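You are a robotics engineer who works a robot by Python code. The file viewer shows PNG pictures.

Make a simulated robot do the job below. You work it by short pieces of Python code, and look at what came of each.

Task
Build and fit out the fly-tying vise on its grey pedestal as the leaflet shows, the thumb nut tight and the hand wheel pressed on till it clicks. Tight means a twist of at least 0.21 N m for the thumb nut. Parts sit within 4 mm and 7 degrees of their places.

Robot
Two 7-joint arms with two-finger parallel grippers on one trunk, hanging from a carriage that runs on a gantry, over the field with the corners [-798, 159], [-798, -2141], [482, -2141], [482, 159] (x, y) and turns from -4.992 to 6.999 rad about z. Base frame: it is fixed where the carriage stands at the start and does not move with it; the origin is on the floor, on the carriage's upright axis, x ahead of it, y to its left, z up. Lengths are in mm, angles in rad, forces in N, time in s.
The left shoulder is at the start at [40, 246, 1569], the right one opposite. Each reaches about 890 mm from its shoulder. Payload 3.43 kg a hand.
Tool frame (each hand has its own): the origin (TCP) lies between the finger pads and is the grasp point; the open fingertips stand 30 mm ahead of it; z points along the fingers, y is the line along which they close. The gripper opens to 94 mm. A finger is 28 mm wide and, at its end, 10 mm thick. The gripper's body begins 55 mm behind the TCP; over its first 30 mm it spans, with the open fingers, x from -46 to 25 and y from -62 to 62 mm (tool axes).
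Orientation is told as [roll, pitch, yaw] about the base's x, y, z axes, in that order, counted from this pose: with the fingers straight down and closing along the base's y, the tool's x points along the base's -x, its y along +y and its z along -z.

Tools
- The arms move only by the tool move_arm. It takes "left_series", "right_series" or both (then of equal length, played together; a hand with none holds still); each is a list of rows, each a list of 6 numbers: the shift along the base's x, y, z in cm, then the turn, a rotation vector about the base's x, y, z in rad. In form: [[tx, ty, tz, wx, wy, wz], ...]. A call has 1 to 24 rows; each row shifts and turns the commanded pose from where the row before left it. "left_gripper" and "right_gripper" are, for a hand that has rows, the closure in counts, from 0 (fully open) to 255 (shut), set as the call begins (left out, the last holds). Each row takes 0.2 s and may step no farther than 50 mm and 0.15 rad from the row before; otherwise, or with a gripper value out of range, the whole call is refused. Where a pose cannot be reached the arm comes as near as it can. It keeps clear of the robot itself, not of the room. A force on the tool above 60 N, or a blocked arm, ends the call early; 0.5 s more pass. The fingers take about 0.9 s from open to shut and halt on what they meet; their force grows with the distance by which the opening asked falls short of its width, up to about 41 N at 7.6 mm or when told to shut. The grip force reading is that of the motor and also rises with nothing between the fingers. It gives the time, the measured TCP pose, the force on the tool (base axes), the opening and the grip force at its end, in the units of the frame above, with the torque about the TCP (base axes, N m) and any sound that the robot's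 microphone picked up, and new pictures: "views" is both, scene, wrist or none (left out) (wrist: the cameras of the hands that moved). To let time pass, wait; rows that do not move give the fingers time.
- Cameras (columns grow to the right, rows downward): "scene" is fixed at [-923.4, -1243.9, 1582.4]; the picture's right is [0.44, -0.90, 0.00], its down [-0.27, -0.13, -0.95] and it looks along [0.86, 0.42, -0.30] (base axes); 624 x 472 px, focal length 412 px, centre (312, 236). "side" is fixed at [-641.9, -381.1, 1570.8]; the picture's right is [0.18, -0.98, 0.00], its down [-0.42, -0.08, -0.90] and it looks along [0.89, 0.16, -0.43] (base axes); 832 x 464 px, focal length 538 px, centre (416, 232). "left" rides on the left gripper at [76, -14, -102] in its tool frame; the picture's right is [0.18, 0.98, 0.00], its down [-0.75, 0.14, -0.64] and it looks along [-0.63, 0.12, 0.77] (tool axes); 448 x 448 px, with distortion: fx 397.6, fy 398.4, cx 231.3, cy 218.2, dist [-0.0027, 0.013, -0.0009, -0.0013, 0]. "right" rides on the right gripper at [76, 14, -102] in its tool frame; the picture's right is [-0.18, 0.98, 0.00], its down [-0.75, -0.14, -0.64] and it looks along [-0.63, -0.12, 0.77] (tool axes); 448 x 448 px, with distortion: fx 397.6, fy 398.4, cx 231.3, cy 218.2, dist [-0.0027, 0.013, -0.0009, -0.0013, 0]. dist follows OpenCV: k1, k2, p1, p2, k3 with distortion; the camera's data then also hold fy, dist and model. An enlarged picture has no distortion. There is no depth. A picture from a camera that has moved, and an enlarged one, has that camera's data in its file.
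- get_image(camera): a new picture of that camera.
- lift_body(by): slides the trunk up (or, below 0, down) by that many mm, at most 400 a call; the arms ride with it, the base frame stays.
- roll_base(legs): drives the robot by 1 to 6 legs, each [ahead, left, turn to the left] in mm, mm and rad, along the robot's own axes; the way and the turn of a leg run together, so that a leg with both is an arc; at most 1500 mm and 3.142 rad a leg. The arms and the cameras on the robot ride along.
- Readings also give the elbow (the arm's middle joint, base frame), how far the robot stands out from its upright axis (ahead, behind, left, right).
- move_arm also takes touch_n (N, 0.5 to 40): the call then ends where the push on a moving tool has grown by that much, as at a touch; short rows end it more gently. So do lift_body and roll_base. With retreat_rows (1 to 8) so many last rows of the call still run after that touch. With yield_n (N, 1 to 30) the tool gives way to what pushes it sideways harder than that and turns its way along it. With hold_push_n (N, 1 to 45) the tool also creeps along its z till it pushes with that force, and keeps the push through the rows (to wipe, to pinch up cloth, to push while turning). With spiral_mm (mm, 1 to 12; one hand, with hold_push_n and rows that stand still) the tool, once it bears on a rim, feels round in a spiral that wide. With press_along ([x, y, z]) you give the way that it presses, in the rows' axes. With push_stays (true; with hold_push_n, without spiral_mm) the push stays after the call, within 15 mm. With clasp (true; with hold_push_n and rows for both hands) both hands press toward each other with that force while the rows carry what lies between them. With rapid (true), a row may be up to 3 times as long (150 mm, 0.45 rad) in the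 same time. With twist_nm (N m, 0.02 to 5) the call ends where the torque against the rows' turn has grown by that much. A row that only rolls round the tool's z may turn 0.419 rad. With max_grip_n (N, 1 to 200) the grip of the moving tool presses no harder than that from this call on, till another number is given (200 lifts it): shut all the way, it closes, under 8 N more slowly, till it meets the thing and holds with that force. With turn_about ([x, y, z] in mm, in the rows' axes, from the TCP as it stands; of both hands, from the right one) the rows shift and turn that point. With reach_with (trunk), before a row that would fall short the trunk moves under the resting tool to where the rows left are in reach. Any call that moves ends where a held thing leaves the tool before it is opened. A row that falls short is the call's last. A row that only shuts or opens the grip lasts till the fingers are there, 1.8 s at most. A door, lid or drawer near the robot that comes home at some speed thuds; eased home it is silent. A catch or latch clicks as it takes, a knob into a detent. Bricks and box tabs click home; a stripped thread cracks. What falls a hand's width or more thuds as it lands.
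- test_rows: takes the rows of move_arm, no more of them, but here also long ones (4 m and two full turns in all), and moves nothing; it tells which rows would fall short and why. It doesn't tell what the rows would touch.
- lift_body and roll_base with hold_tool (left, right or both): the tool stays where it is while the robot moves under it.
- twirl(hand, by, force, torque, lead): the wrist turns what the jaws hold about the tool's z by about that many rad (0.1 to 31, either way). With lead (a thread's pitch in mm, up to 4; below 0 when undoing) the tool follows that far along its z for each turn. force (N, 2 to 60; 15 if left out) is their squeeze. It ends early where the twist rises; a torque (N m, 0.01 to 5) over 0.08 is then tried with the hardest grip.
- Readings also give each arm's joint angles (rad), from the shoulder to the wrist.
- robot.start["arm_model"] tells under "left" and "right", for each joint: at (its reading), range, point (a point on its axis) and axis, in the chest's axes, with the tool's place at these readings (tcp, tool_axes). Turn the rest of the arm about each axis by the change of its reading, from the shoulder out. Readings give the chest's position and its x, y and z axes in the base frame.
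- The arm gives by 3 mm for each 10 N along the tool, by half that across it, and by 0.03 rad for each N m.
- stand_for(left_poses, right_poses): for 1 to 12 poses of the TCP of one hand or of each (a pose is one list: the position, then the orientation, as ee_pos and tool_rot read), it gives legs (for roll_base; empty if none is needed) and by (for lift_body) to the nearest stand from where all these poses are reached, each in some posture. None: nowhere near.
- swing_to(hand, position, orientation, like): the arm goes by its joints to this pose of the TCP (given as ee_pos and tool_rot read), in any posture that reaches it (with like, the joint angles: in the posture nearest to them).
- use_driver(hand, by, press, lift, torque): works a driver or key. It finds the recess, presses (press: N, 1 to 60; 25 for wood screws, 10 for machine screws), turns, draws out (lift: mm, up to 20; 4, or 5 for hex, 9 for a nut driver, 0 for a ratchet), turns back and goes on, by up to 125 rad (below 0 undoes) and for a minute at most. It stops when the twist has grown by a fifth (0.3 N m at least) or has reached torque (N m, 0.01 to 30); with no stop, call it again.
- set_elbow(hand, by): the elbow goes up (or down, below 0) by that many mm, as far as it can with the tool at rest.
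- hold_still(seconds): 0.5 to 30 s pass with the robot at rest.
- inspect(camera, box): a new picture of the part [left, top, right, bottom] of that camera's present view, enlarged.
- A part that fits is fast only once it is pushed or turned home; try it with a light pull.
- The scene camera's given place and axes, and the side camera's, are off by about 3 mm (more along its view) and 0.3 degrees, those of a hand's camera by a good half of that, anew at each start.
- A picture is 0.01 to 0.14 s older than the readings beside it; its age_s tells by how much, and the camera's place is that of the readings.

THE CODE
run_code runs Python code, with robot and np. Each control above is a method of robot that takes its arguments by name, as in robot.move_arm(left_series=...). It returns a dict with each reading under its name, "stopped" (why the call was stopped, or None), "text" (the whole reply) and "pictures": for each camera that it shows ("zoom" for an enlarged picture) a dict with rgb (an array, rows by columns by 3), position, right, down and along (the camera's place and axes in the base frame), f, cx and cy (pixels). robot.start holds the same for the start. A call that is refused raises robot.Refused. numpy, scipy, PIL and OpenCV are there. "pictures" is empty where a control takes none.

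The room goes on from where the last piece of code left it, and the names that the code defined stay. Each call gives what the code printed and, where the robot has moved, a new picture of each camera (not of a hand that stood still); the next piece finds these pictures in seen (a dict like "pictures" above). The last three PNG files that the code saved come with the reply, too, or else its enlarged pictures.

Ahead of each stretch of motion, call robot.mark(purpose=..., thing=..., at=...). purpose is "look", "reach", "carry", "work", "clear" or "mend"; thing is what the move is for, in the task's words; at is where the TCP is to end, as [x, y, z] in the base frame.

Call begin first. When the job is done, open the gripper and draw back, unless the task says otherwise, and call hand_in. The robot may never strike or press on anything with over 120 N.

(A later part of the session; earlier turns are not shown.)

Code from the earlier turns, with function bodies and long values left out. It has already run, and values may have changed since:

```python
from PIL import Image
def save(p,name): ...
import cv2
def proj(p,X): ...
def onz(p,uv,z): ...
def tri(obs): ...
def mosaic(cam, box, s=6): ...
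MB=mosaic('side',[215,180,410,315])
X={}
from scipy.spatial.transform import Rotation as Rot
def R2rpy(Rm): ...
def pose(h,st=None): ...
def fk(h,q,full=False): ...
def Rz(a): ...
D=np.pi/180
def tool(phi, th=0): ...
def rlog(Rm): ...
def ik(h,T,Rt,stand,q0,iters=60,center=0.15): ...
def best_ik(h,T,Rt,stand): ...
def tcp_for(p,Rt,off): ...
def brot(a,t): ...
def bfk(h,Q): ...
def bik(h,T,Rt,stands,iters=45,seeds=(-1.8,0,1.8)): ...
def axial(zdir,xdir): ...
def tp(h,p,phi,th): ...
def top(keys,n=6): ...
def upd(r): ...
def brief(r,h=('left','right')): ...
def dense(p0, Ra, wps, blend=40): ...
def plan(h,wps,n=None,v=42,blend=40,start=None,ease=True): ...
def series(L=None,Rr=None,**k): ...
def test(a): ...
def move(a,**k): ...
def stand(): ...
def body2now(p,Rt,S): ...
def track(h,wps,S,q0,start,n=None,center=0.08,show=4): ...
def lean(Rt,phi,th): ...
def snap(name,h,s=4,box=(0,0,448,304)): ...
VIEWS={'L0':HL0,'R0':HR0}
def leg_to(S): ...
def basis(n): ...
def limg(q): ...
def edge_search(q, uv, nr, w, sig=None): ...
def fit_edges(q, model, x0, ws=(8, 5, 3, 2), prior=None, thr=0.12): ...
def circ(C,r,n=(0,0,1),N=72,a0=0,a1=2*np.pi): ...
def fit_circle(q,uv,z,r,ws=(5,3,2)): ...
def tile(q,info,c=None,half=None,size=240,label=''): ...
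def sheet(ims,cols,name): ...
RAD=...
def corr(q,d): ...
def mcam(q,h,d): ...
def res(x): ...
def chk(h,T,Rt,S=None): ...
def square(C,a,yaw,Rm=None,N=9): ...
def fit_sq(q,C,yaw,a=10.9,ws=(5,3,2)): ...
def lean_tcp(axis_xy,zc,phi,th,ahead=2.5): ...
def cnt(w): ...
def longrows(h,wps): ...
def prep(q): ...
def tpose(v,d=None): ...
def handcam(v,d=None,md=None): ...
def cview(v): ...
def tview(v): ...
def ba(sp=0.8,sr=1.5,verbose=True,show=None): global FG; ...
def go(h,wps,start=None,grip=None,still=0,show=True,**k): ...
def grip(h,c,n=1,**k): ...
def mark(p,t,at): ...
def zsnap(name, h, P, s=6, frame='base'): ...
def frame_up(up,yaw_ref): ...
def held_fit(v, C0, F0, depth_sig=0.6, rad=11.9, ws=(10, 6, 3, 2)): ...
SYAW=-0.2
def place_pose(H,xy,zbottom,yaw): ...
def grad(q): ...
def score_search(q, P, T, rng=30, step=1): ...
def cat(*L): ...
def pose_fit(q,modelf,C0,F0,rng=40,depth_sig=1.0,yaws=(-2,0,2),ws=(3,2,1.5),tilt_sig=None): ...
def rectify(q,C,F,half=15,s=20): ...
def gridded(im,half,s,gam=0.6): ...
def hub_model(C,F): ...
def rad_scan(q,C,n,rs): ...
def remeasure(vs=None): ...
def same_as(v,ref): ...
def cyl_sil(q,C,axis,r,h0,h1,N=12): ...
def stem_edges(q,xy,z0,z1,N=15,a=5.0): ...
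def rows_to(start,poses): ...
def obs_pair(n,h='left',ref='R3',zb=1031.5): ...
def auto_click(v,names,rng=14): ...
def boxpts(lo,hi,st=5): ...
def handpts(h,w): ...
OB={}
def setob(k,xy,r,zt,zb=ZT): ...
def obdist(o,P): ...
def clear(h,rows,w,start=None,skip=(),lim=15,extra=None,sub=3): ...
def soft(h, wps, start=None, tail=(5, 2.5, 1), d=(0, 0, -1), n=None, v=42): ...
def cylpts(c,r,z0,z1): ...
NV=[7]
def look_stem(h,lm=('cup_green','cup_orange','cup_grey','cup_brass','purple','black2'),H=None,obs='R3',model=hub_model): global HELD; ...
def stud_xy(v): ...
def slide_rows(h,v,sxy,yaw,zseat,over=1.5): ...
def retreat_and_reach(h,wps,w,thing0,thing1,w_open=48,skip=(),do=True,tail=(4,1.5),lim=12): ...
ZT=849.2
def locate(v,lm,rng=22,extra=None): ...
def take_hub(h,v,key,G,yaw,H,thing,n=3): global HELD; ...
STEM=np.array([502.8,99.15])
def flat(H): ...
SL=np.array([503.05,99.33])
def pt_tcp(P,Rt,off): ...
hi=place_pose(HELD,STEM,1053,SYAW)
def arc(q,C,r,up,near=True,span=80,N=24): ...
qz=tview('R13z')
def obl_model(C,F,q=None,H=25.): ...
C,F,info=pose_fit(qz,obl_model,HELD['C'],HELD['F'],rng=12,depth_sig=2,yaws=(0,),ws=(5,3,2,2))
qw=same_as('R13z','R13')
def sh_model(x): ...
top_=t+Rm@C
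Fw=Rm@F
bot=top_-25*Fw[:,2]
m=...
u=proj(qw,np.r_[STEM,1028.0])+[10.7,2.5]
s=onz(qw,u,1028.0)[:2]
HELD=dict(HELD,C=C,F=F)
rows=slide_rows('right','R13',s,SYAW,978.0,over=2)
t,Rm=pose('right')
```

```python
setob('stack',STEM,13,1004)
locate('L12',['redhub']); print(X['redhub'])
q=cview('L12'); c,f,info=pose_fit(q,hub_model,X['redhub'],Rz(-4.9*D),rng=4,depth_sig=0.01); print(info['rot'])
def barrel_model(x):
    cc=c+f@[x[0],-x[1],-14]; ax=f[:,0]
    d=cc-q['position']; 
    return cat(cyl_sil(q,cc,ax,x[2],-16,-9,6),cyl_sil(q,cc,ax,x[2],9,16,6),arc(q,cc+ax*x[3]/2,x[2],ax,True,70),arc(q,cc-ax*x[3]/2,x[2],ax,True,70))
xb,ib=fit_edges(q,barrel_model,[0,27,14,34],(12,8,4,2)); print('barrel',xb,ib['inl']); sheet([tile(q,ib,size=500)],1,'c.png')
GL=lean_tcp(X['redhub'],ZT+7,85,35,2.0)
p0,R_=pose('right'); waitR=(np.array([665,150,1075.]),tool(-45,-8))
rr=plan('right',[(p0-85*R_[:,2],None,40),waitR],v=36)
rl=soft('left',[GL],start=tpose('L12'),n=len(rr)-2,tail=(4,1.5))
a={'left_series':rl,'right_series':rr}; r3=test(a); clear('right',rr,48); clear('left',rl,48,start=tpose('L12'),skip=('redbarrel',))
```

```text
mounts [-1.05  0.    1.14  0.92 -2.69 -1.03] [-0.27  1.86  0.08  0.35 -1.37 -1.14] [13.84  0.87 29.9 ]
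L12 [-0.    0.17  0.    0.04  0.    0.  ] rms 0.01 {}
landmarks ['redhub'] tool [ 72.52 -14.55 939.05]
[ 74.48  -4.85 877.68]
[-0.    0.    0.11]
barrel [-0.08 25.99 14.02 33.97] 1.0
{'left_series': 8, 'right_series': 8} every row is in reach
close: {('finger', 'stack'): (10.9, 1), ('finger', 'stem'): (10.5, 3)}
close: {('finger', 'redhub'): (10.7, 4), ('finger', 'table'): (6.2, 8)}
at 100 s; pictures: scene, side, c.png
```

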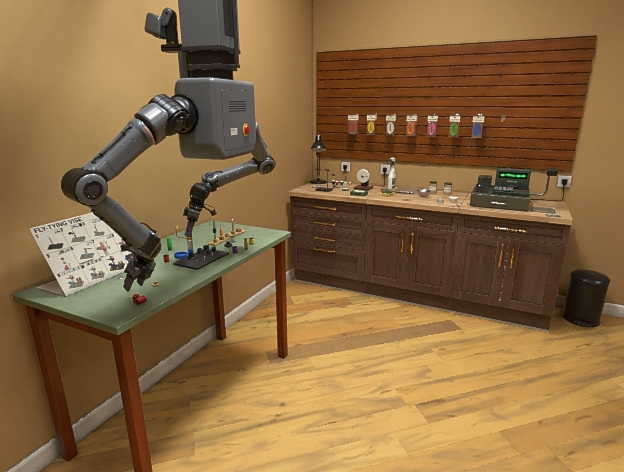

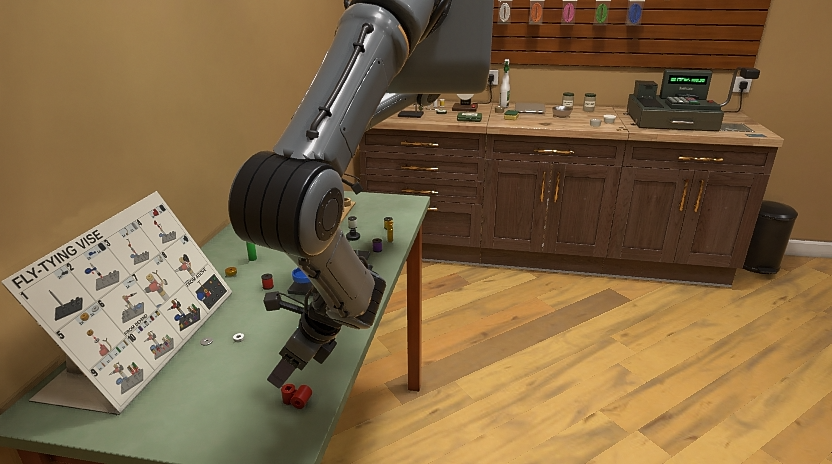

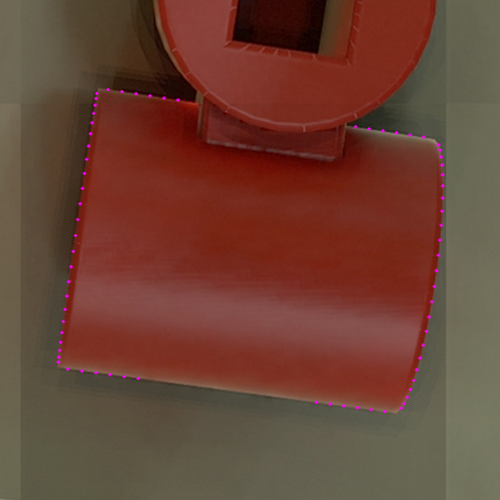

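```python
mark('clear','second black spacer',waitR[0]); grip('right',cnt(48))
mark('reach','red head',GL[0]); move(a); grip('left',255)
zsnap('g12','left',X['redhub'],5); st=tpose('g12'); t,Rm=st; C0=Rm.T@(X['redhub']-t); F0=Rm.T@Rz(-4.9*D)
C,F,info=pose_fit(tview('g12'),hub_model,C0,F0); print(C,info['d'],info['rot'],info['inl'])
HELD=flat(dict(C=C,F=F,H=28.0)); OB.pop('redhub'); OB.pop('redbarrel'); sheet([tile(VIEWS['g12'],info,size=500)],1,'b.png')
hi=place_pose(HELD,SL,1053,SYAW); print(hi[0],R2rpy(hi[1]))
wps=[(st[0]+[0,0,100],None,70),(hi[0]+[-45,-10,24],hi[1],30),hi]
extra=np.vstack([cylpts((0,0),13,-28,0),boxpts([-17,-40,-28],[17,-13,0],8)])@HELD['F'].T+HELD['C']
rows=soft('left',wps,start=st,tail=(3,1.2),v=40); r1=test({'left_series':rows}); clear('left',rows,26,start=st,extra=extra)
test(longrows('left',wps+[(hi[0]-[0,0,52],None)]))
```

```text
t 100.5 stopped: None
  right [505.8, 95.8, 1014.3] [0.0, -0.353, 2.231] F [-0.1, 0.3, 0.4] T [0.0, 0.02, -0.04] open 47.7 0.1 q [-0.15, 0.829, -0.658, 2.066, -0.604, -0.934, 1.054]
  > right joints allow a turn about the tool's z of: [3.142, -4.538]
t 102.6 stopped: None
  left [73.8, -6.7, 888.4] [0.002, 0.605, -1.659] F [0.0, 0.5, 0.6] T [0.03, -0.02, 0.01] open 47.6 0.2 q [0.532, 0.841, -2.117, 1.637, 0.646, -0.648, -1.862]
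  right [662.8, 152.1, 1074.5] [0.001, -0.137, 2.356] F [0.4, -0.6, -0.4] T [-0.01, -0.02, -0.02] open 47.7 0.0 q [-0.002, 1.115, -0.412, 2.0, -1.239, -0.552, 1.326]
  > left joints allow a turn about the tool's z of: [1.396, -6.283]
  > right joints allow a turn about the tool's z of: [1.745, -4.363]
t 103.7 stopped: None
  left [74.0, -6.3, 888.3] [-0.002, 0.613, -1.658] F [-0.3, 0.3, -0.2] T [0.0, 0.02, 0.02] open 24.9 40.8 q [0.531, 0.84, -2.119, 1.635, 0.656, -0.648, -1.869]
  > left joints allow a turn about the tool's z of: [1.396, -6.283]
[-4.21 -0.03 10.68] [-0.06  0.98 -0.38] [-0.   -0.   -0.09] 0.7119565217391305
[ 503.07   96.63 1092.16] [ 0.    0.61 -1.57]
{'left_series': 18} every row is in reach
close: {('finger', 'table'): (12.1, 1), ('held', 'table'): (5.6, 1), ('held', 'stem'): (6.7, 18), ('finger', 'stem'): (12.1, 18)}
{'left_series': 4} every row is in reach
at 104 s; pictures: scene, right, left, side, b.png
```

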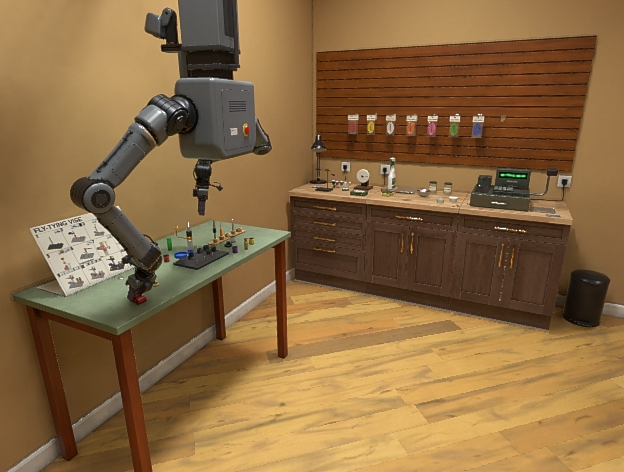

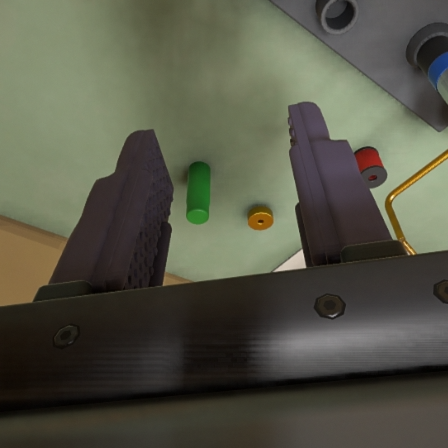

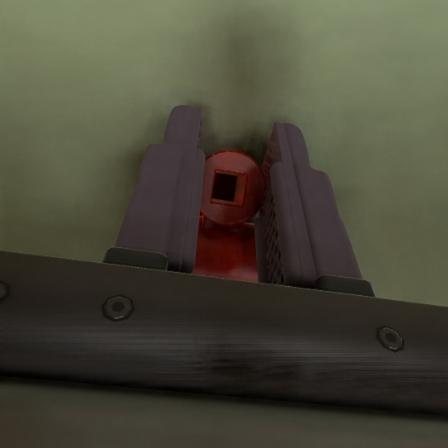

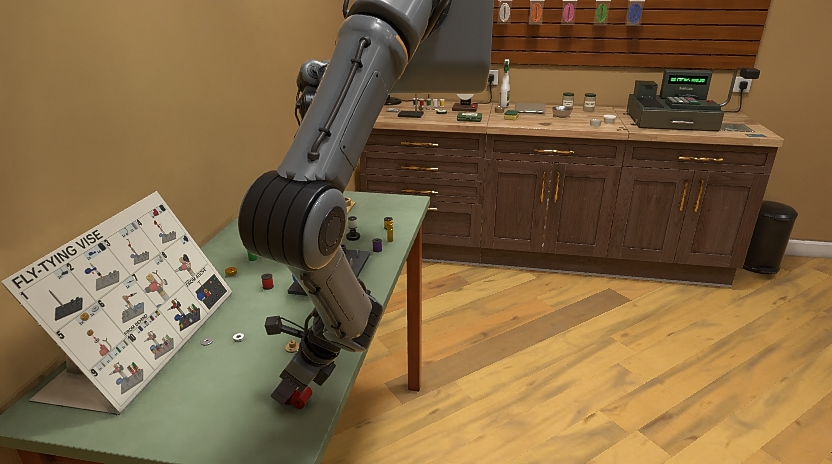

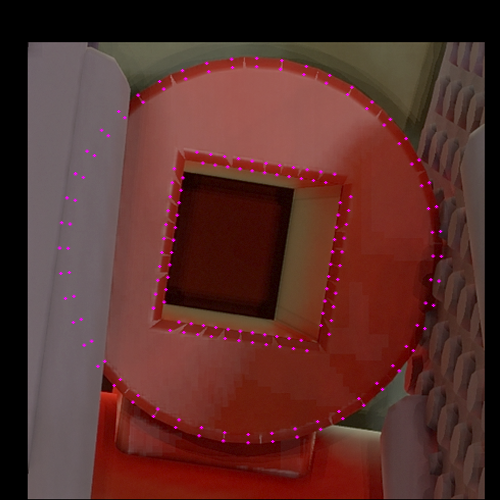

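```python
mark('carry','red head',hi[0]); move({'left_series':rows})
NV[0]=14
v,bot,Fw=look_stem('left',lm=('cup_green','cup_orange','cup_grey','cup_brass','redspool'),obs=None)
s=stud_xy(v)
```

```text
t 107.7 stopped: None
  left [502.6, 96.5, 1092.5] [-0.001, 0.612, -1.575] F [-0.6, -0.3, -1.4] T [0.03, -0.02, -0.02] open 24.9 40.9 q [0.585, -0.168, -1.857, 1.487, 0.941, -1.573, -2.354]
  > left joints allow a turn about the tool's z of: [2.793, -0.524]
mounts [-1.05  0.01  1.14  0.98 -2.64 -1.07] [-0.26  1.87  0.08  0.39 -1.37 -1.1 ] [13.84  0.87 29.91]
L14 [-0.18  0.32 -0.11  0.14  0.04  1.22] rms 0.13 {}
landmarks ['cup_green', 'cup_orange', 'redspool']
in hand [-4.2  -0.04 10.79] [-0.01  0.07 -0.08] [-0.   -0.   -0.04] 0.79
bottom [ 503.11   98.94 1052.9 ] tilt deg [0.1  0.06] yaw -0.1529056263879301
stud [ 502.78   99.4  1048.65] 2.0 1.0
at 108 s; pictures: scene, left, side, a.png
```

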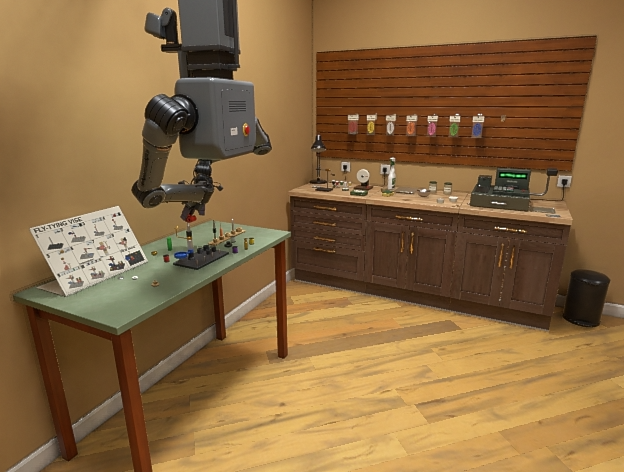

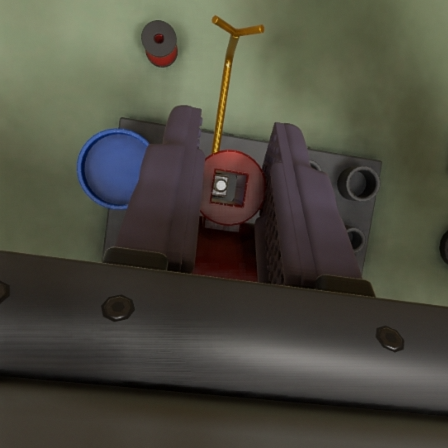

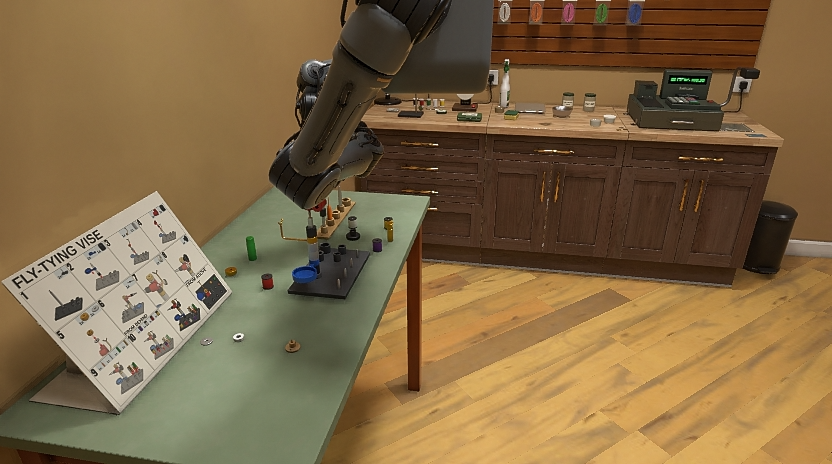

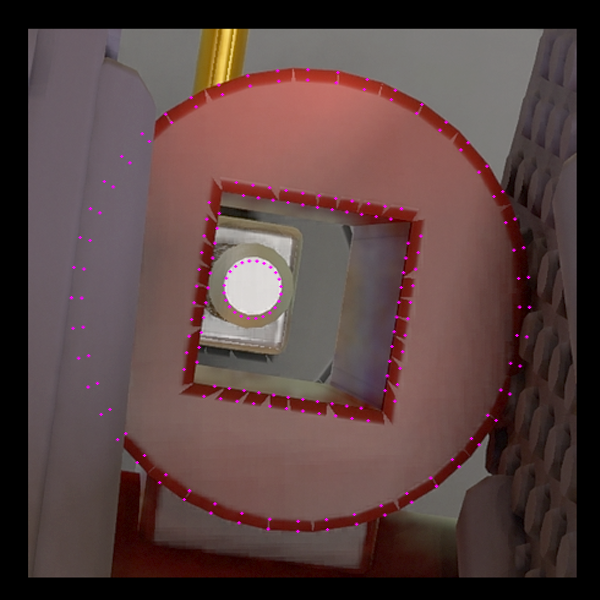

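```python
rows=slide_rows('left',v,s,SYAW,1002.5,over=2); print(rows[0],len(rows)); r1=test({'left_series':rows})
assert 'every row' in r1['text']
mark('carry','red head',place_pose(HELD,s,1003,SYAW)[0]); r=move({'left_series':rows},touch_n=6)
t,Rm=pose('left'); print('top of head',t+Rm@HELD['C'])
snap('L15','left'); save(VIEWS['L15'],'a.png')
```

```text
[-0.04002964319414559, 0.04235496062075583, -0.20026882483061853, 0.0009988460213713514, -0.0016975720052107223, -0.0008228023047663306] 11
{'left_series': 11} every row is in reach
t 111.2 stopped: stopped in row 11 (left hand): the force on the tool changed by as much as was asked; the commanded pose now lies on the row's line, as far along as the tool got
  left [502.6, 96.3, 1042.5] [-0.001, 0.612, -1.575] F [-0.3, 0.8, 1.1] T [0.04, 0.01, 0.01] open 24.9 41.1 q [0.449, -0.164, -1.789, 1.349, 0.885, -1.393, -2.37]
  > left joints allow a turn about the tool's z of: [2.967, 0.0]
  > stopped in row 11 (left hand): the force on the tool changed by as much as was asked; the commanded pose now lies on the row's line, as far along as the tool got
top of head [ 502.56   99.06 1031.25]
at 111 s; pictures: scene, left, side, a.png
```

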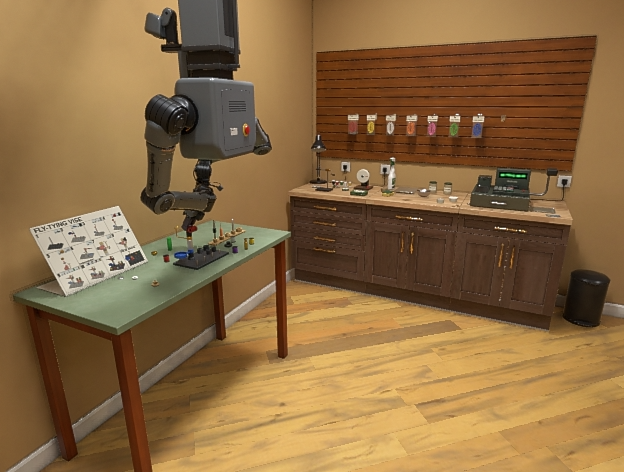

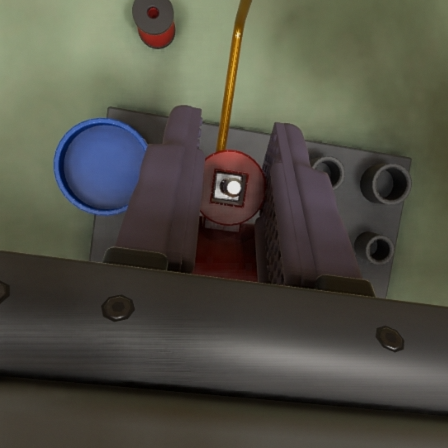

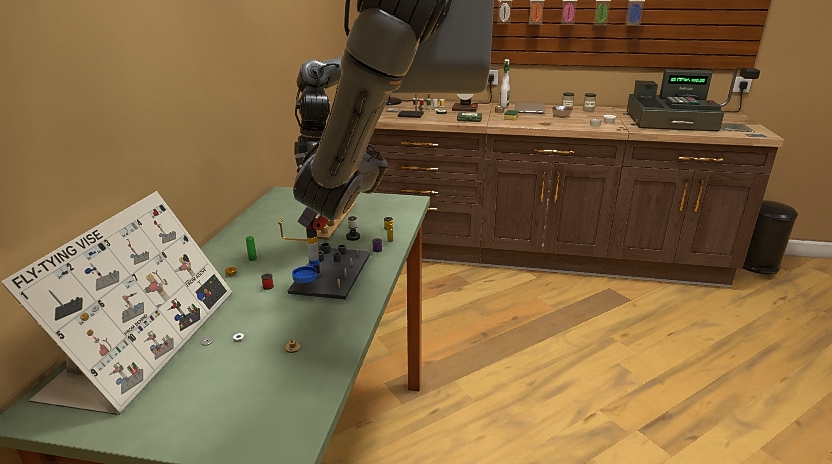

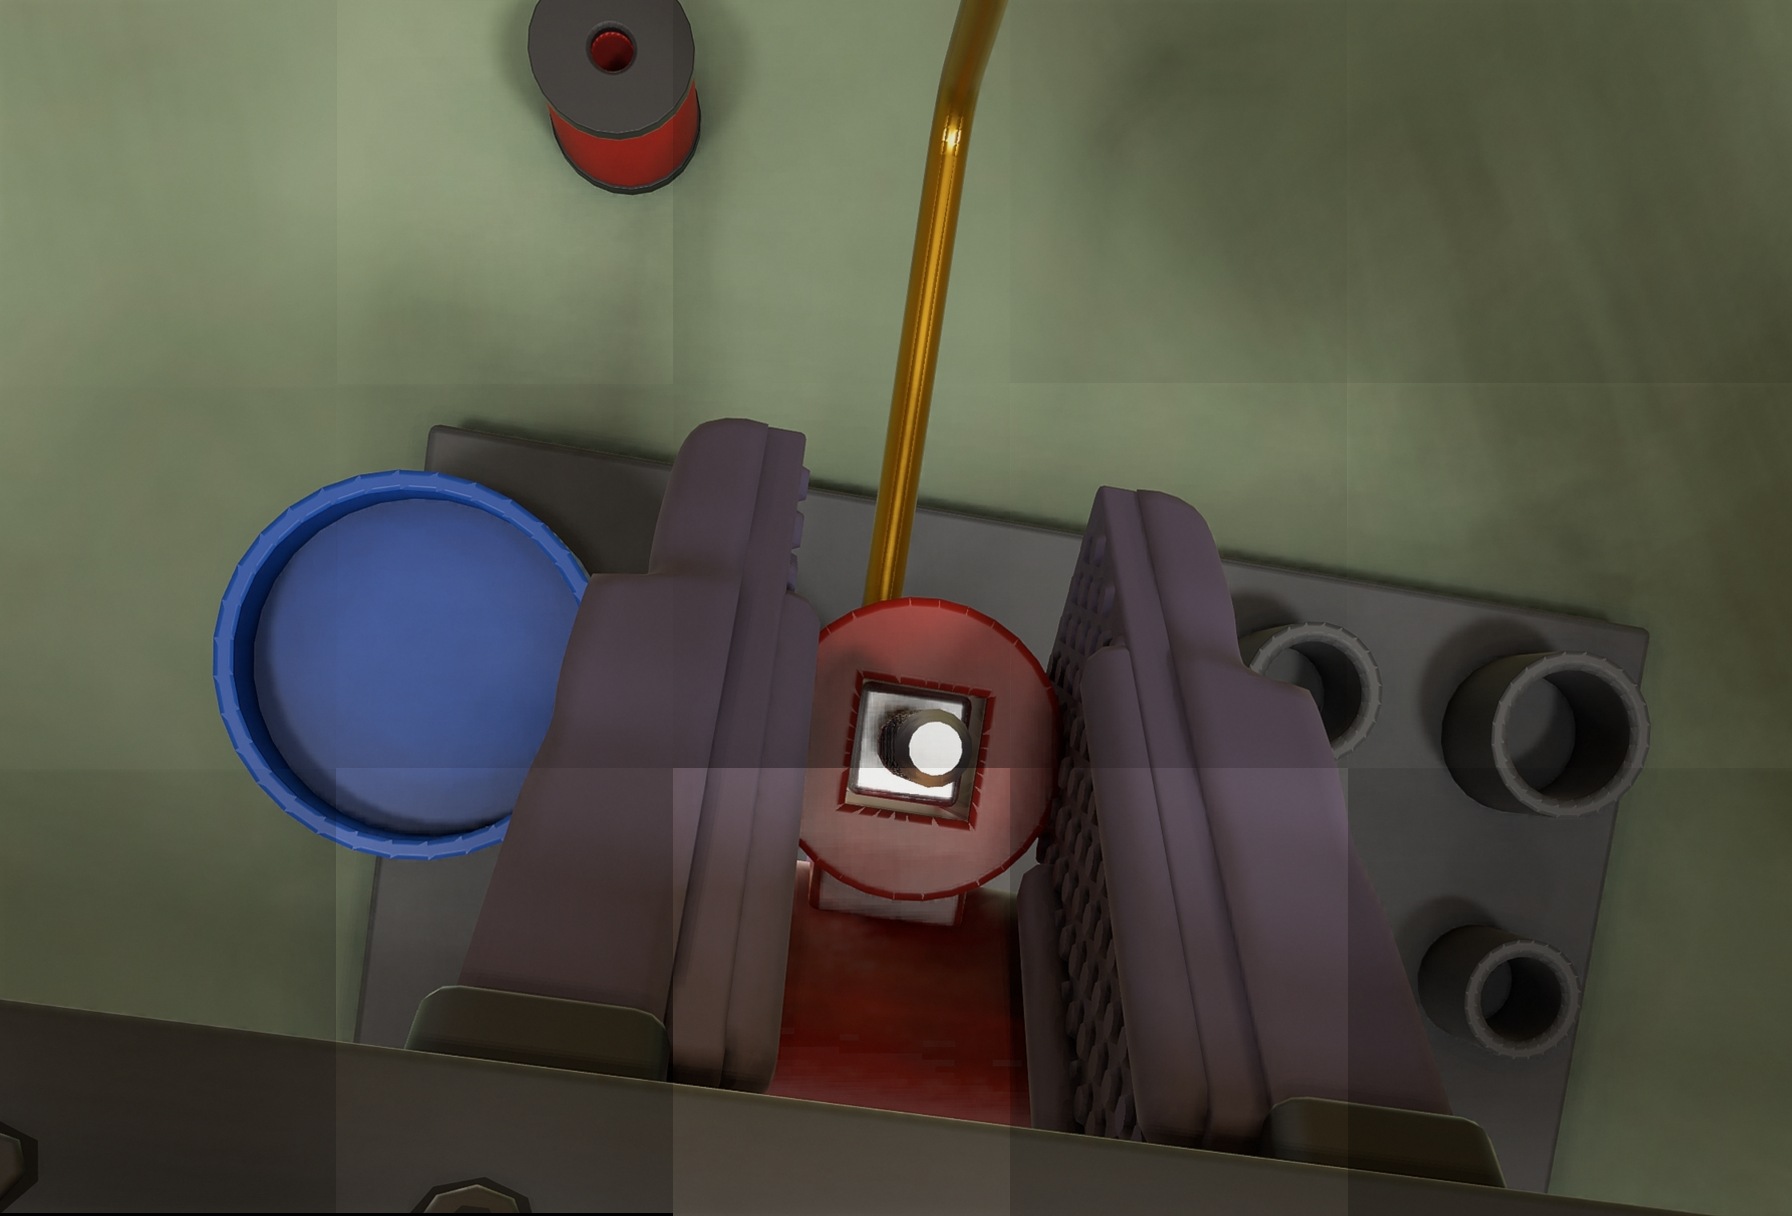

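```python
locate('L15',['cup_green','cup_orange','cup_brass','redspool'],extra=dict(c_nl=(430,425)))
q=cview('L15'); t,Rm=tpose('L15'); c,f,info=pose_fit(q,hub_model,np.r_[STEM,1031.0],Rz(0),rng=12,depth_sig=1.0); print('head top',c,info['rot'],info['inl'])
setob('stack',STEM,13,1031); OB['barrel']=('c',np.r_[STEM+[-17,-26],1017],np.r_[STEM+[17,-26],1017],14)
Rw=tool(150,0); GW=(np.r_[X['washer'][:2],ZT+30],Rw); pre=(GW[0]+[0,0,12],Rw)
p0,R_=pose('left')
wps=[(p0-55*R_[:,2],None,30),(pre[0]+[15,-15,70],Rw,50),pre]
hi=(np.r_[STEM,1083.],tool(135,0))
r1=test(longrows('left',wps+[GW,(GW[0]+[0,0,70],None),hi,(hi[0]-[0,0,24],None)]))
if 'every row' in r1['text']:
    retreat_and_reach('left',wps,42,'red head','washer',w_open=42)
    snap('L16','left'); save(VIEWS['L16'],'a.png')
```

```text
mounts [-1.06  0.01  1.15  1.01 -2.61 -1.11] [-0.26  1.86  0.09  0.36 -1.43 -1.14] [13.84  0.86 29.91]
L15 [ 0.14 -0.05 -0.28 -0.14 -0.21  0.65] rms 1.02 {'c_nl': 2.1}
landmarks ['cup_green', 'cup_orange', 'cup_brass', 'redspool', 'c_nl'] tool [ 503.03   96.11 1041.88]
head top [ 502.97   98.88 1030.65] [-0.   -0.   -0.21] 0.8532608695652174
{'left_series': 7} left hand would fall short: row 6, 7 (row 6: the arm would meet the robot's body; short by 152.0 mm and 0.122 rad; another posture of the arm reaches the last pose; with reach_with the robot looks for a place from which the rows are in reach)
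at 111 s; pictures: scene, side
```

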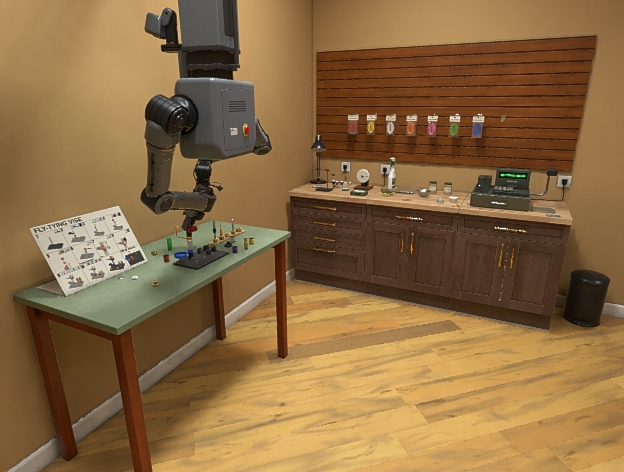

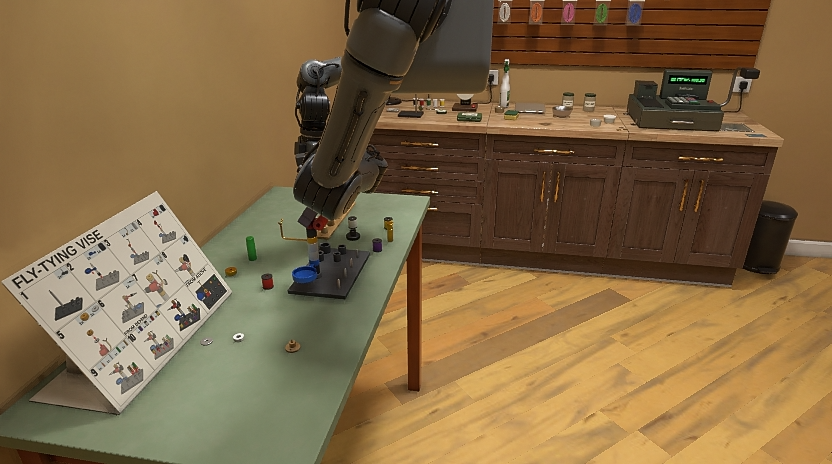

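```python
def t2(a):
    r=robot.test_rows(**a); t=r['text']; return 'OK' if 'every row' in t else t[t.find('row'):][:150]
for phw,phs,th in ((150,90,0),(150,60,0),(150,110,0),(180,180,0),(200,270,0),(120,80,0),(150,150,0)):
    Rw=tool(phw,0); GW=(np.r_[X['washer'][:2],ZT+30],Rw); pre=(GW[0]+[0,0,12],Rw)
    wps=[(p0-55*R_[:,2],None,30),(pre[0]+[15,-15,70],Rw,50),pre]
    hi=(np.r_[STEM,1083.],tool(phs,th))
    print(phw,phs,t2(longrows('left',wps+[GW,(GW[0]+[0,0,70],None),hi,(hi[0]-[0,0,24],None)])))
    print('   via',t2(longrows('left',wps+[GW,(GW[0]+[0,0,70],None),(np.array([400,200,1100.]),tool(phs,20)),hi,(hi[0]-[0,0,24],None)])))
def ask(**k):
    kk={a:[[float(x) for x in np.r_[p,R2rpy(Rm)]] for p,Rm in v] for a,v in k.items()}
    r=robot.stand_for(**kk); print(r['text'])
ask(left_poses=[(np.r_[STEM,1083.],tool(110,0))])
ask(right_poses=[(np.r_[X['ring'][:2],ZT+31],tool(-20,0))])
ask(right_poses=[(np.r_[X['ring'][:2],ZT+31],tool(-20,0)),(np.r_[X['washer'][:2],ZT+30],tool(-20,0)),(np.r_[STEM,1083.],tool(0,0)),(np.r_[X['nut'][:2],ZT+34],tool(-20,0))])
```

```text
150 90 OK
   via row 7, 8 (row 7: the arm would meet the robot's body; short by 83.0 mm and 0.209 rad; another posture of the arm reaches the last pose; with reach_wit
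150 60 OK
   via OK
150 110 row 6, 7 (row 6: the arm would meet the robot's body; short by 150.0 mm and 0.297 rad; another posture of the arm reaches the last pose; with reach_wi
   via row 7, 8 (row 7: the arm would meet the robot's body; short by 94.0 mm and 0.244 rad; another posture of the arm reaches the last pose; with reach_wit
180 180 row 6, 7 (row 6: the arm would meet the robot's body; short by 151.0 mm and 0.0 rad; another posture of the arm reaches the last pose; with reach_with
   via row 6, 7, 8 (row 6: the arm would meet the robot's body; short by 24.0 mm and 0.035 rad; another posture of the arm reaches the last pose; with reach_
200 270 row 6, 7 (row 6: the arm would meet the robot's body; short by 156.0 mm and 0.524 rad; another posture of the arm reaches the last pose; with reach_wi
   via row 6 (row 6: the arm would meet the robot's body; short by 155.0 mm and 0.785 rad; another posture of the arm reaches the last pose; with reach_with 
120 80 OK
   via OK
150 150 row 6, 7 (row 6: the arm would meet the robot's body; short by 148.0 mm and 0.0 rad; another posture of the arm reaches the last pose; with reach_with
   via row 7, 8 (row 7: the arm would meet the robot's body; short by 109.0 mm and 0.262 rad; another posture of the arm reaches the last pose; with reach_wi
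legs: []
by: -100.0
legs: []
by: -200.0
legs: []
by: -400.0
at 111 s; pictures: scene, side
```

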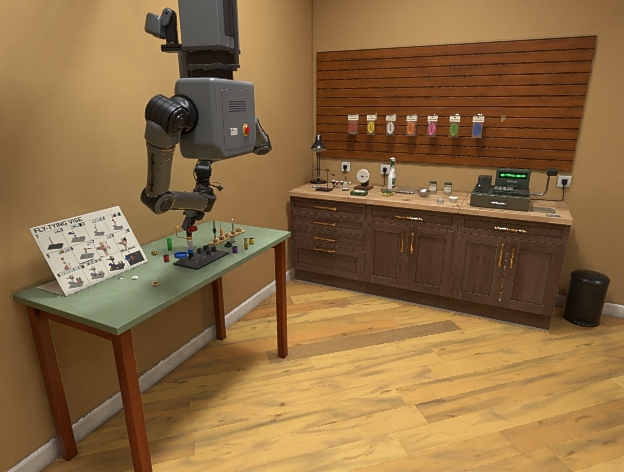

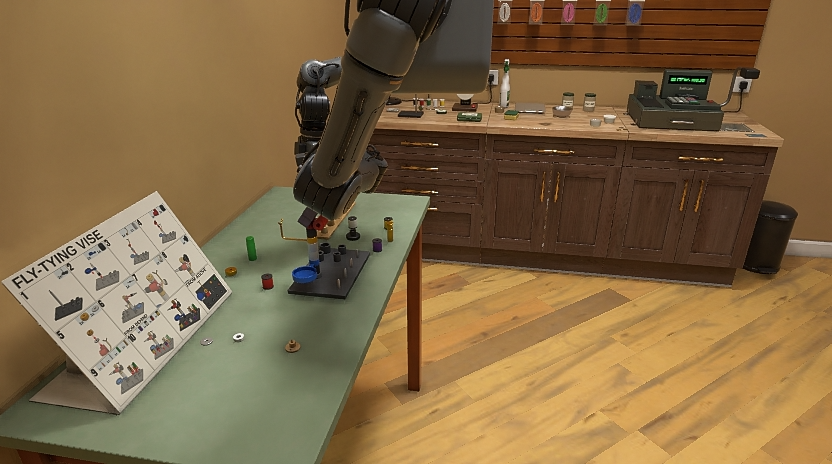

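```python
OB['leaflet']=('leaf',)
def obdist(o,P,_old=obdist):
    if o[0]=='leaf':
        n=np.array([0,-0.866,0.5]); a=(P-[0,282,855])@n; b=np.max([P[:,0]-403,-25-P[:,0],P[:,2]-1116],0)
        return np.hypot(np.maximum(a,0),np.maximum(b,0))+np.minimum(np.maximum(a,b),0)
    return _old(o,P)
Rw=tool(135,0); GW=(np.r_[X['washer'][:2],ZT+30],Rw); pre=(GW[0]+[0,0,12],Rw)
wps=[(p0-55*R_[:,2],None,30),(pre[0]+[15,-15,70],Rw,50),pre]
hi=(np.r_[STEM,1083.],tool(68,0))
o=t2(longrows('left',wps+[GW,(GW[0]+[0,0,70],None),hi,(hi[0]-[0,0,24],None)])); print(o)
if o=='OK':
    retreat_and_reach('left',wps,42,'red head','washer',w_open=42,lim=25)
    snap('L16','left'); save(VIEWS['L16'],'a.png')
```

```text
OK
{'left_series': 15} every row is in reach
close: {('finger', 'stem'): (-1.1, 3), ('finger', 'stack'): (4.2, 3), ('finger', 'barrel'): (6.7, 1), ('finger', 'leaflet'): (10.0, 15), ('finger', 'washer'): (12.1, 15), ('finger', 'table'): (11.2, 15)}
t 112.0 stopped: None
  left [502.5, 96.3, 1042.5] [-0.001, 0.612, -1.575] F [0.2, -0.5, 1.0] T [-0.04, 0.01, -0.03] open 41.7 0.0 q [0.449, -0.164, -1.789, 1.349, 0.885, -1.393, -2.37]
  > left joints allow a turn about the tool's z of: [2.967, 0.0]
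t 115.3 stopped: None
  left [210.9, 241.5, 888.9] [0.005, 0.002, -0.789] F [-0.6, -0.5, -0.2] T [0.01, -0.02, -0.02] open 41.7 0.1 q [0.34, -0.183, -0.278, 0.81, 0.188, -1.176, -2.363]
  > left joints allow a turn about the tool's z of: [3.142, 0.0]
at 115 s; pictures: scene, left, side, a.png
```

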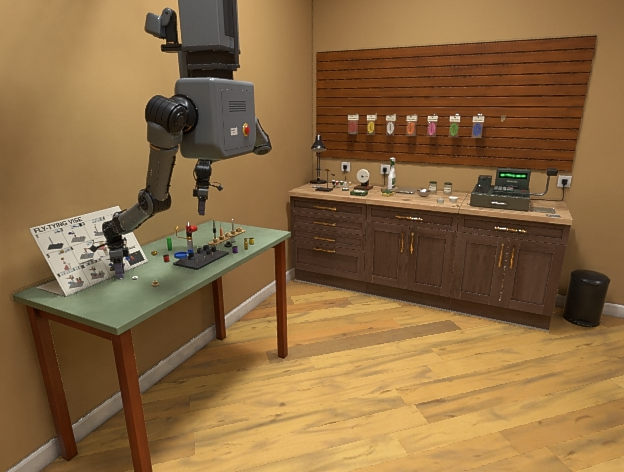

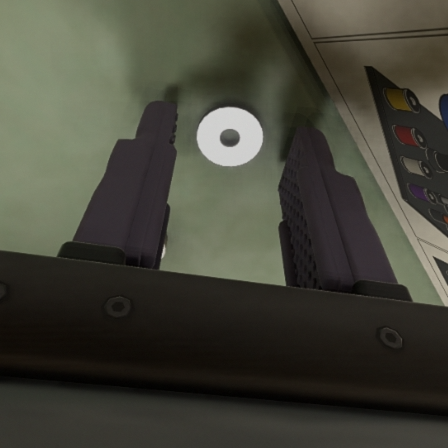

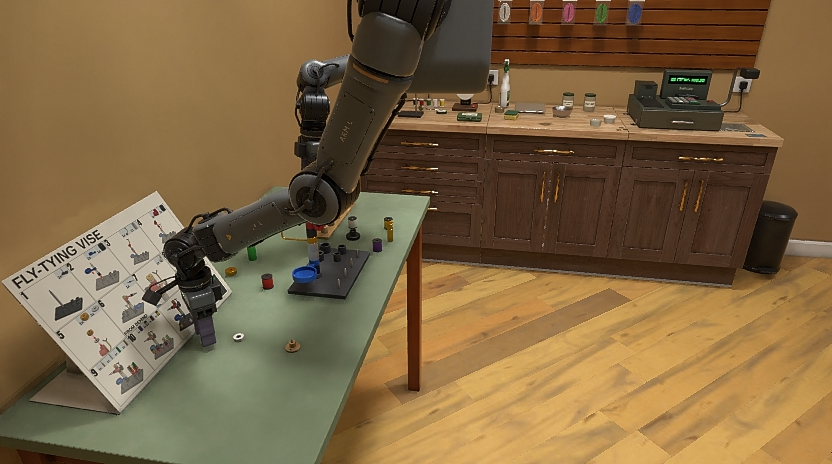

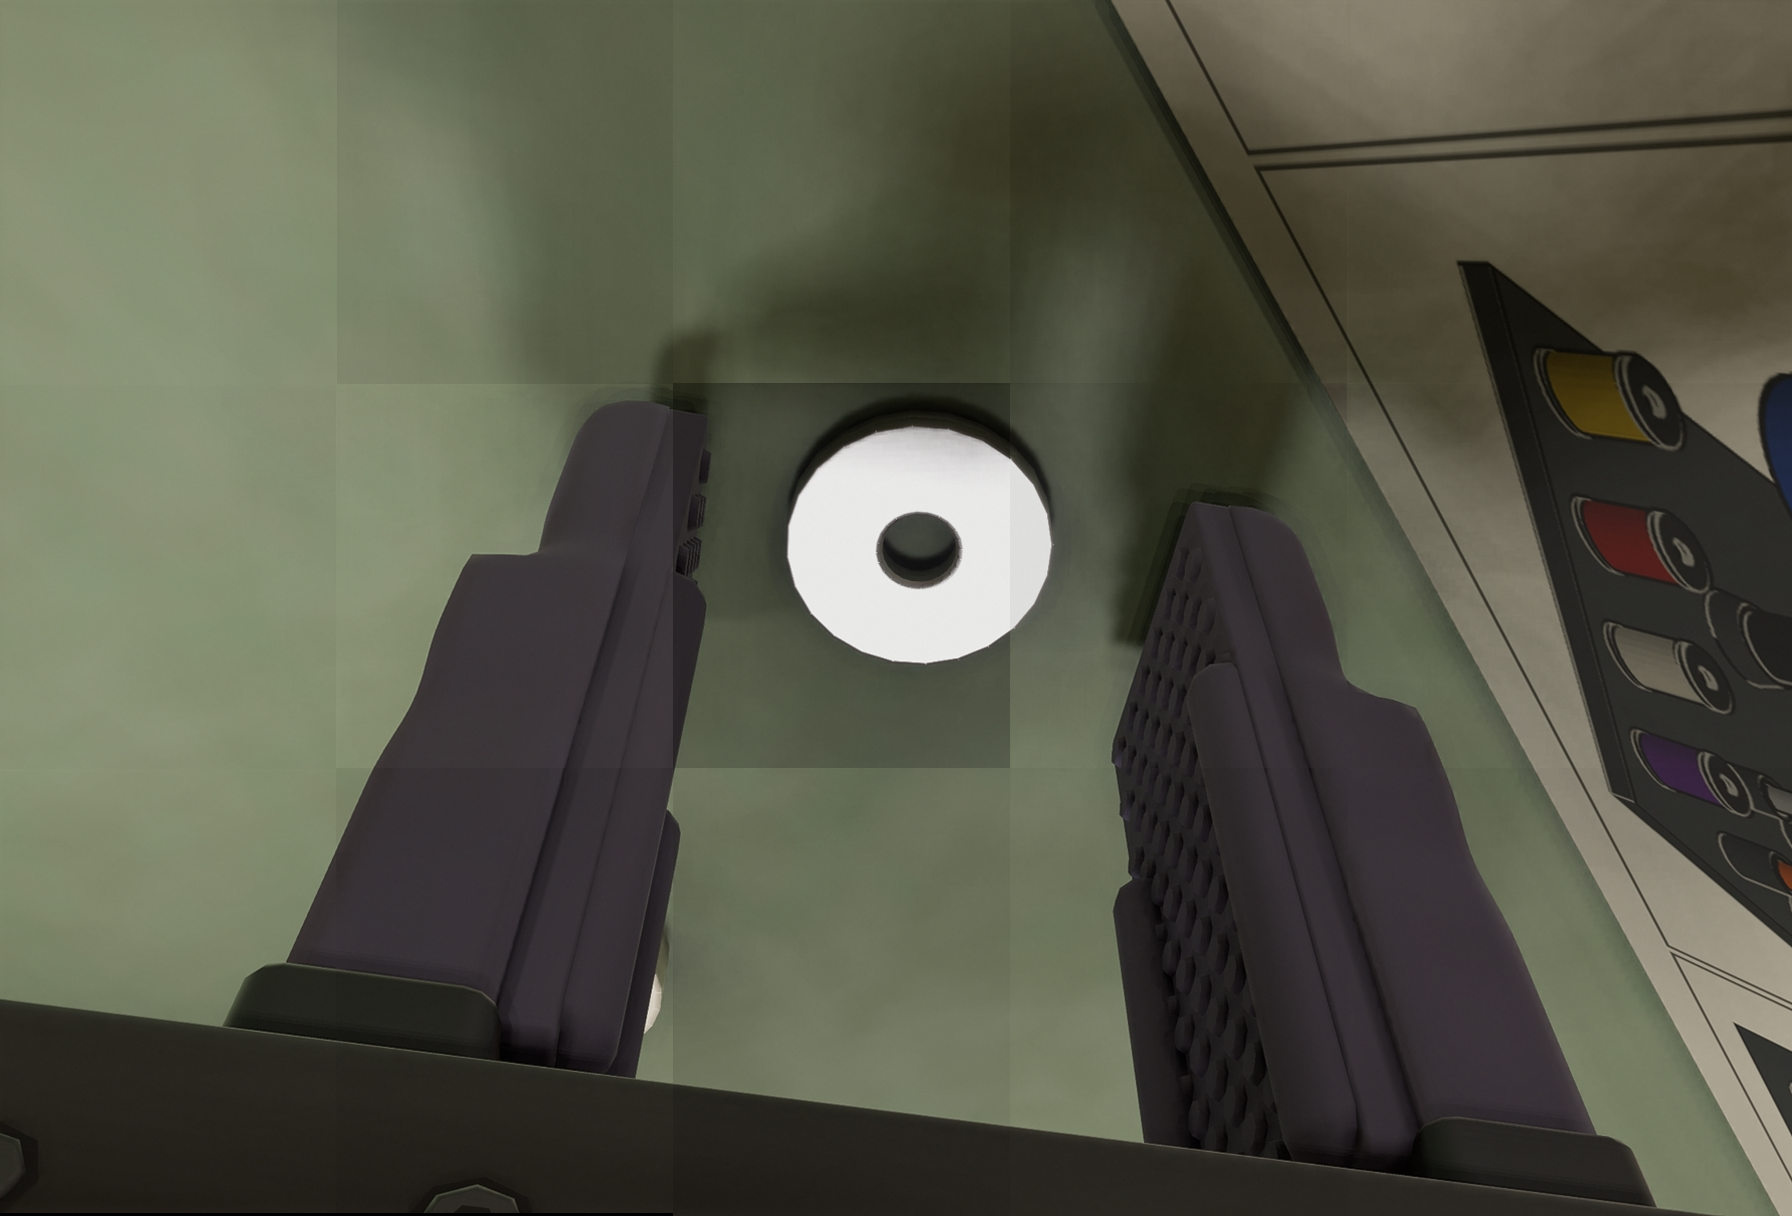

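```python
def side_check(name='a.png',box=(275,190,375,305)):
    M=mosaic('side',list(box)); l,t=box[:2]; x0=int((l-215)*6); y0=int((t-180)*6); H,W=M['rgb'].shape[:2]
    old=MB['rgb'][y0:y0+H,x0:x0+W]; 
    for n,(u,v) in dict(corner_nl=(436,661),corner_nr=(782,697),corner_fr=(931,430),pin1=(742,615)).items():
        a=cv2.cvtColor(old,cv2.COLOR_RGB2GRAY).astype(np.float32); b=cv2.cvtColor(M['rgb'],cv2.COLOR_RGB2GRAY).astype(np.float32); u-=x0; v-=y0
        tpl=a[v-18:v+18,u-18:u+18]; win=b[v-26:v+26,u-26:u+26]; c=cv2.matchTemplate(win,tpl,cv2.TM_CCOEFF_NORMED); j,i=np.unravel_index(c.argmax(),c.shape); print(n,(i-8,j-8),round(float(c.max()),2),end='; ')
    Image.fromarray(np.hstack([old,M['rgb']])).save(name); return M
M=side_check()
def clear(h,rows,w,start=None,skip=(),lim=15,extra=None,sub=3):
    p,Rm=start or pose(h); HP=handpts(h,w); best={}
    if extra is not None: HP['held']=extra
    for i,row in enumerate(rows):
        for s in range(sub):
            p=p+np.array(row[:3])*10/sub; Rm=Rot.from_rotvec(np.array(row[3:])/sub).as_matrix()@Rm
            for n,P in HP.items():
                W=P@Rm.T+p
                for k,o in OB.items():
                    if k in skip: continue
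                    d=obdist(o,W).min()
                    if d<lim and d<best.get((n,k),(99,))[0]: best[n,k]=(round(float(d),1),i+1)
    print('close:',best); return min([v[0] for k,v in best.items() if k[1]!='table']+[99])
setob('stem',STEM,3,1049)
```

```text
corner_nl (np.int64(0), np.int64(0)) 0.97; corner_nr (np.int64(0), np.int64(0)) 0.97; corner_fr (np.int64(0), np.int64(0)) 0.96; pin1 (np.int64(0), np.int64(0)) 0.65;
at 115 s; pictures: a.png
```

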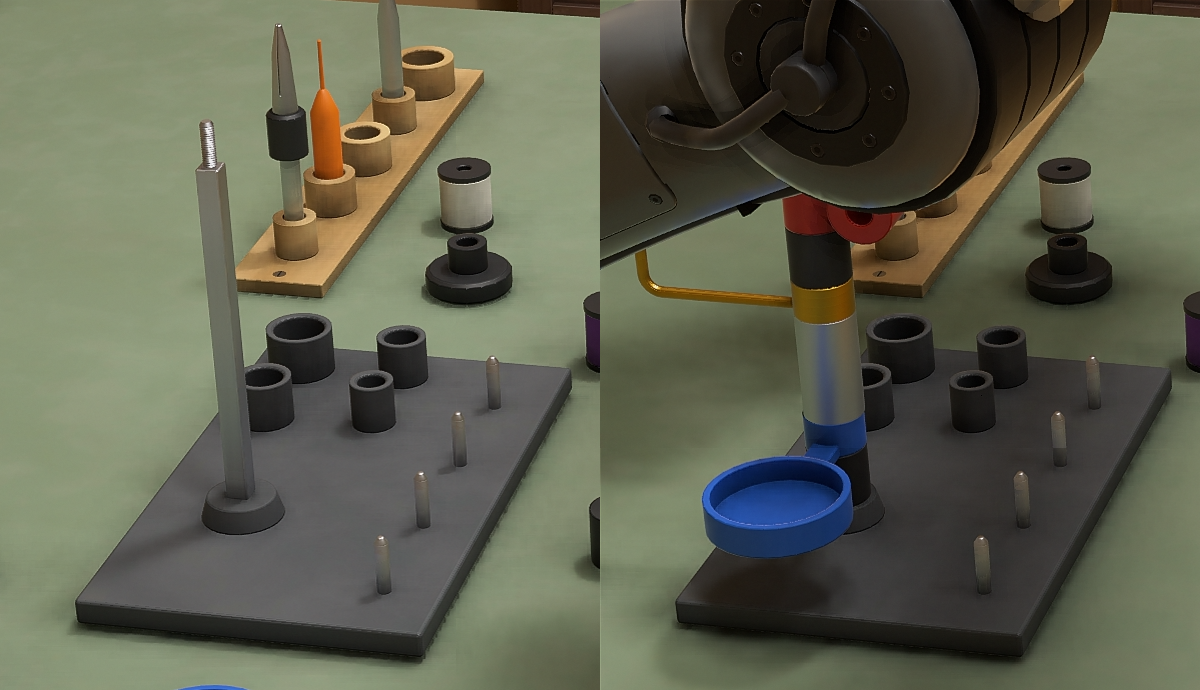

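```python
locate('L16',['washer']); print(X['washer'])
st=tpose('L16'); q=cview('L16'); 
rs=np.arange(2.5,5,0.1); print('hole r',rs[rad_scan(q,X['washer'],(0,0,1),rs).argmax()])
P=lambda z:(np.r_[X['washer'][:2],z],Rw)
rows=rows_to(st,[P(ZT+35),P(ZT+32.5),P(ZT+31),P(ZT+29.8),P(ZT+28.6),P(ZT+27.4)])
print(t2({'left_series':rows})); clear('left',rows,36,start=st)
mark('reach','washer',P(ZT+30)[0]); r=move({'left_series':rows},left_gripper=cnt(36),touch_n=2.5)
zsnap('w1','left',X['washer'],3); save(VIEWS['w1'],'a.png')
```

```text
mounts [-1.06  0.01  1.15  0.98 -2.61 -1.11] [-0.25  1.86  0.1   0.36 -1.47 -1.13] [13.84  0.86 29.91]
L16 [-0.18  0.12 -0.12  0.01  0.02 -0.  ] rms 0.01 {}
landmarks ['washer'] tool [211.03 241.83 888.8 ]
[209.8  242.12 852.55]
hole r 3.9000000000000012
OK
close: {('finger', 'washer'): (4.9, 2), ('finger', 'table'): (-3.4, 6), ('finger', 'leaflet'): (4.6, 6)}
t 117.3 stopped: stopped in row 6 (left hand): the force on the tool changed by as much as was asked; the commanded pose now lies on the row's line, as far along as the tool got
  left [210.0, 242.3, 880.4] [-0.003, -0.003, -0.783] F [-0.3, 0.4, 0.2] T [-0.03, -0.03, 0.01] open 35.9 0.0 q [0.37, -0.188, -0.265, 0.735, 0.178, -1.141, -2.349]
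  > left joints allow a turn about the tool's z of: [3.142, 0.0]
  > stopped in row 6 (left hand): the force on the tool changed by as much as was asked; the commanded pose now lies on the row's line, as far along as the tool got
at 117 s; pictures: scene, left, side, a.png
```

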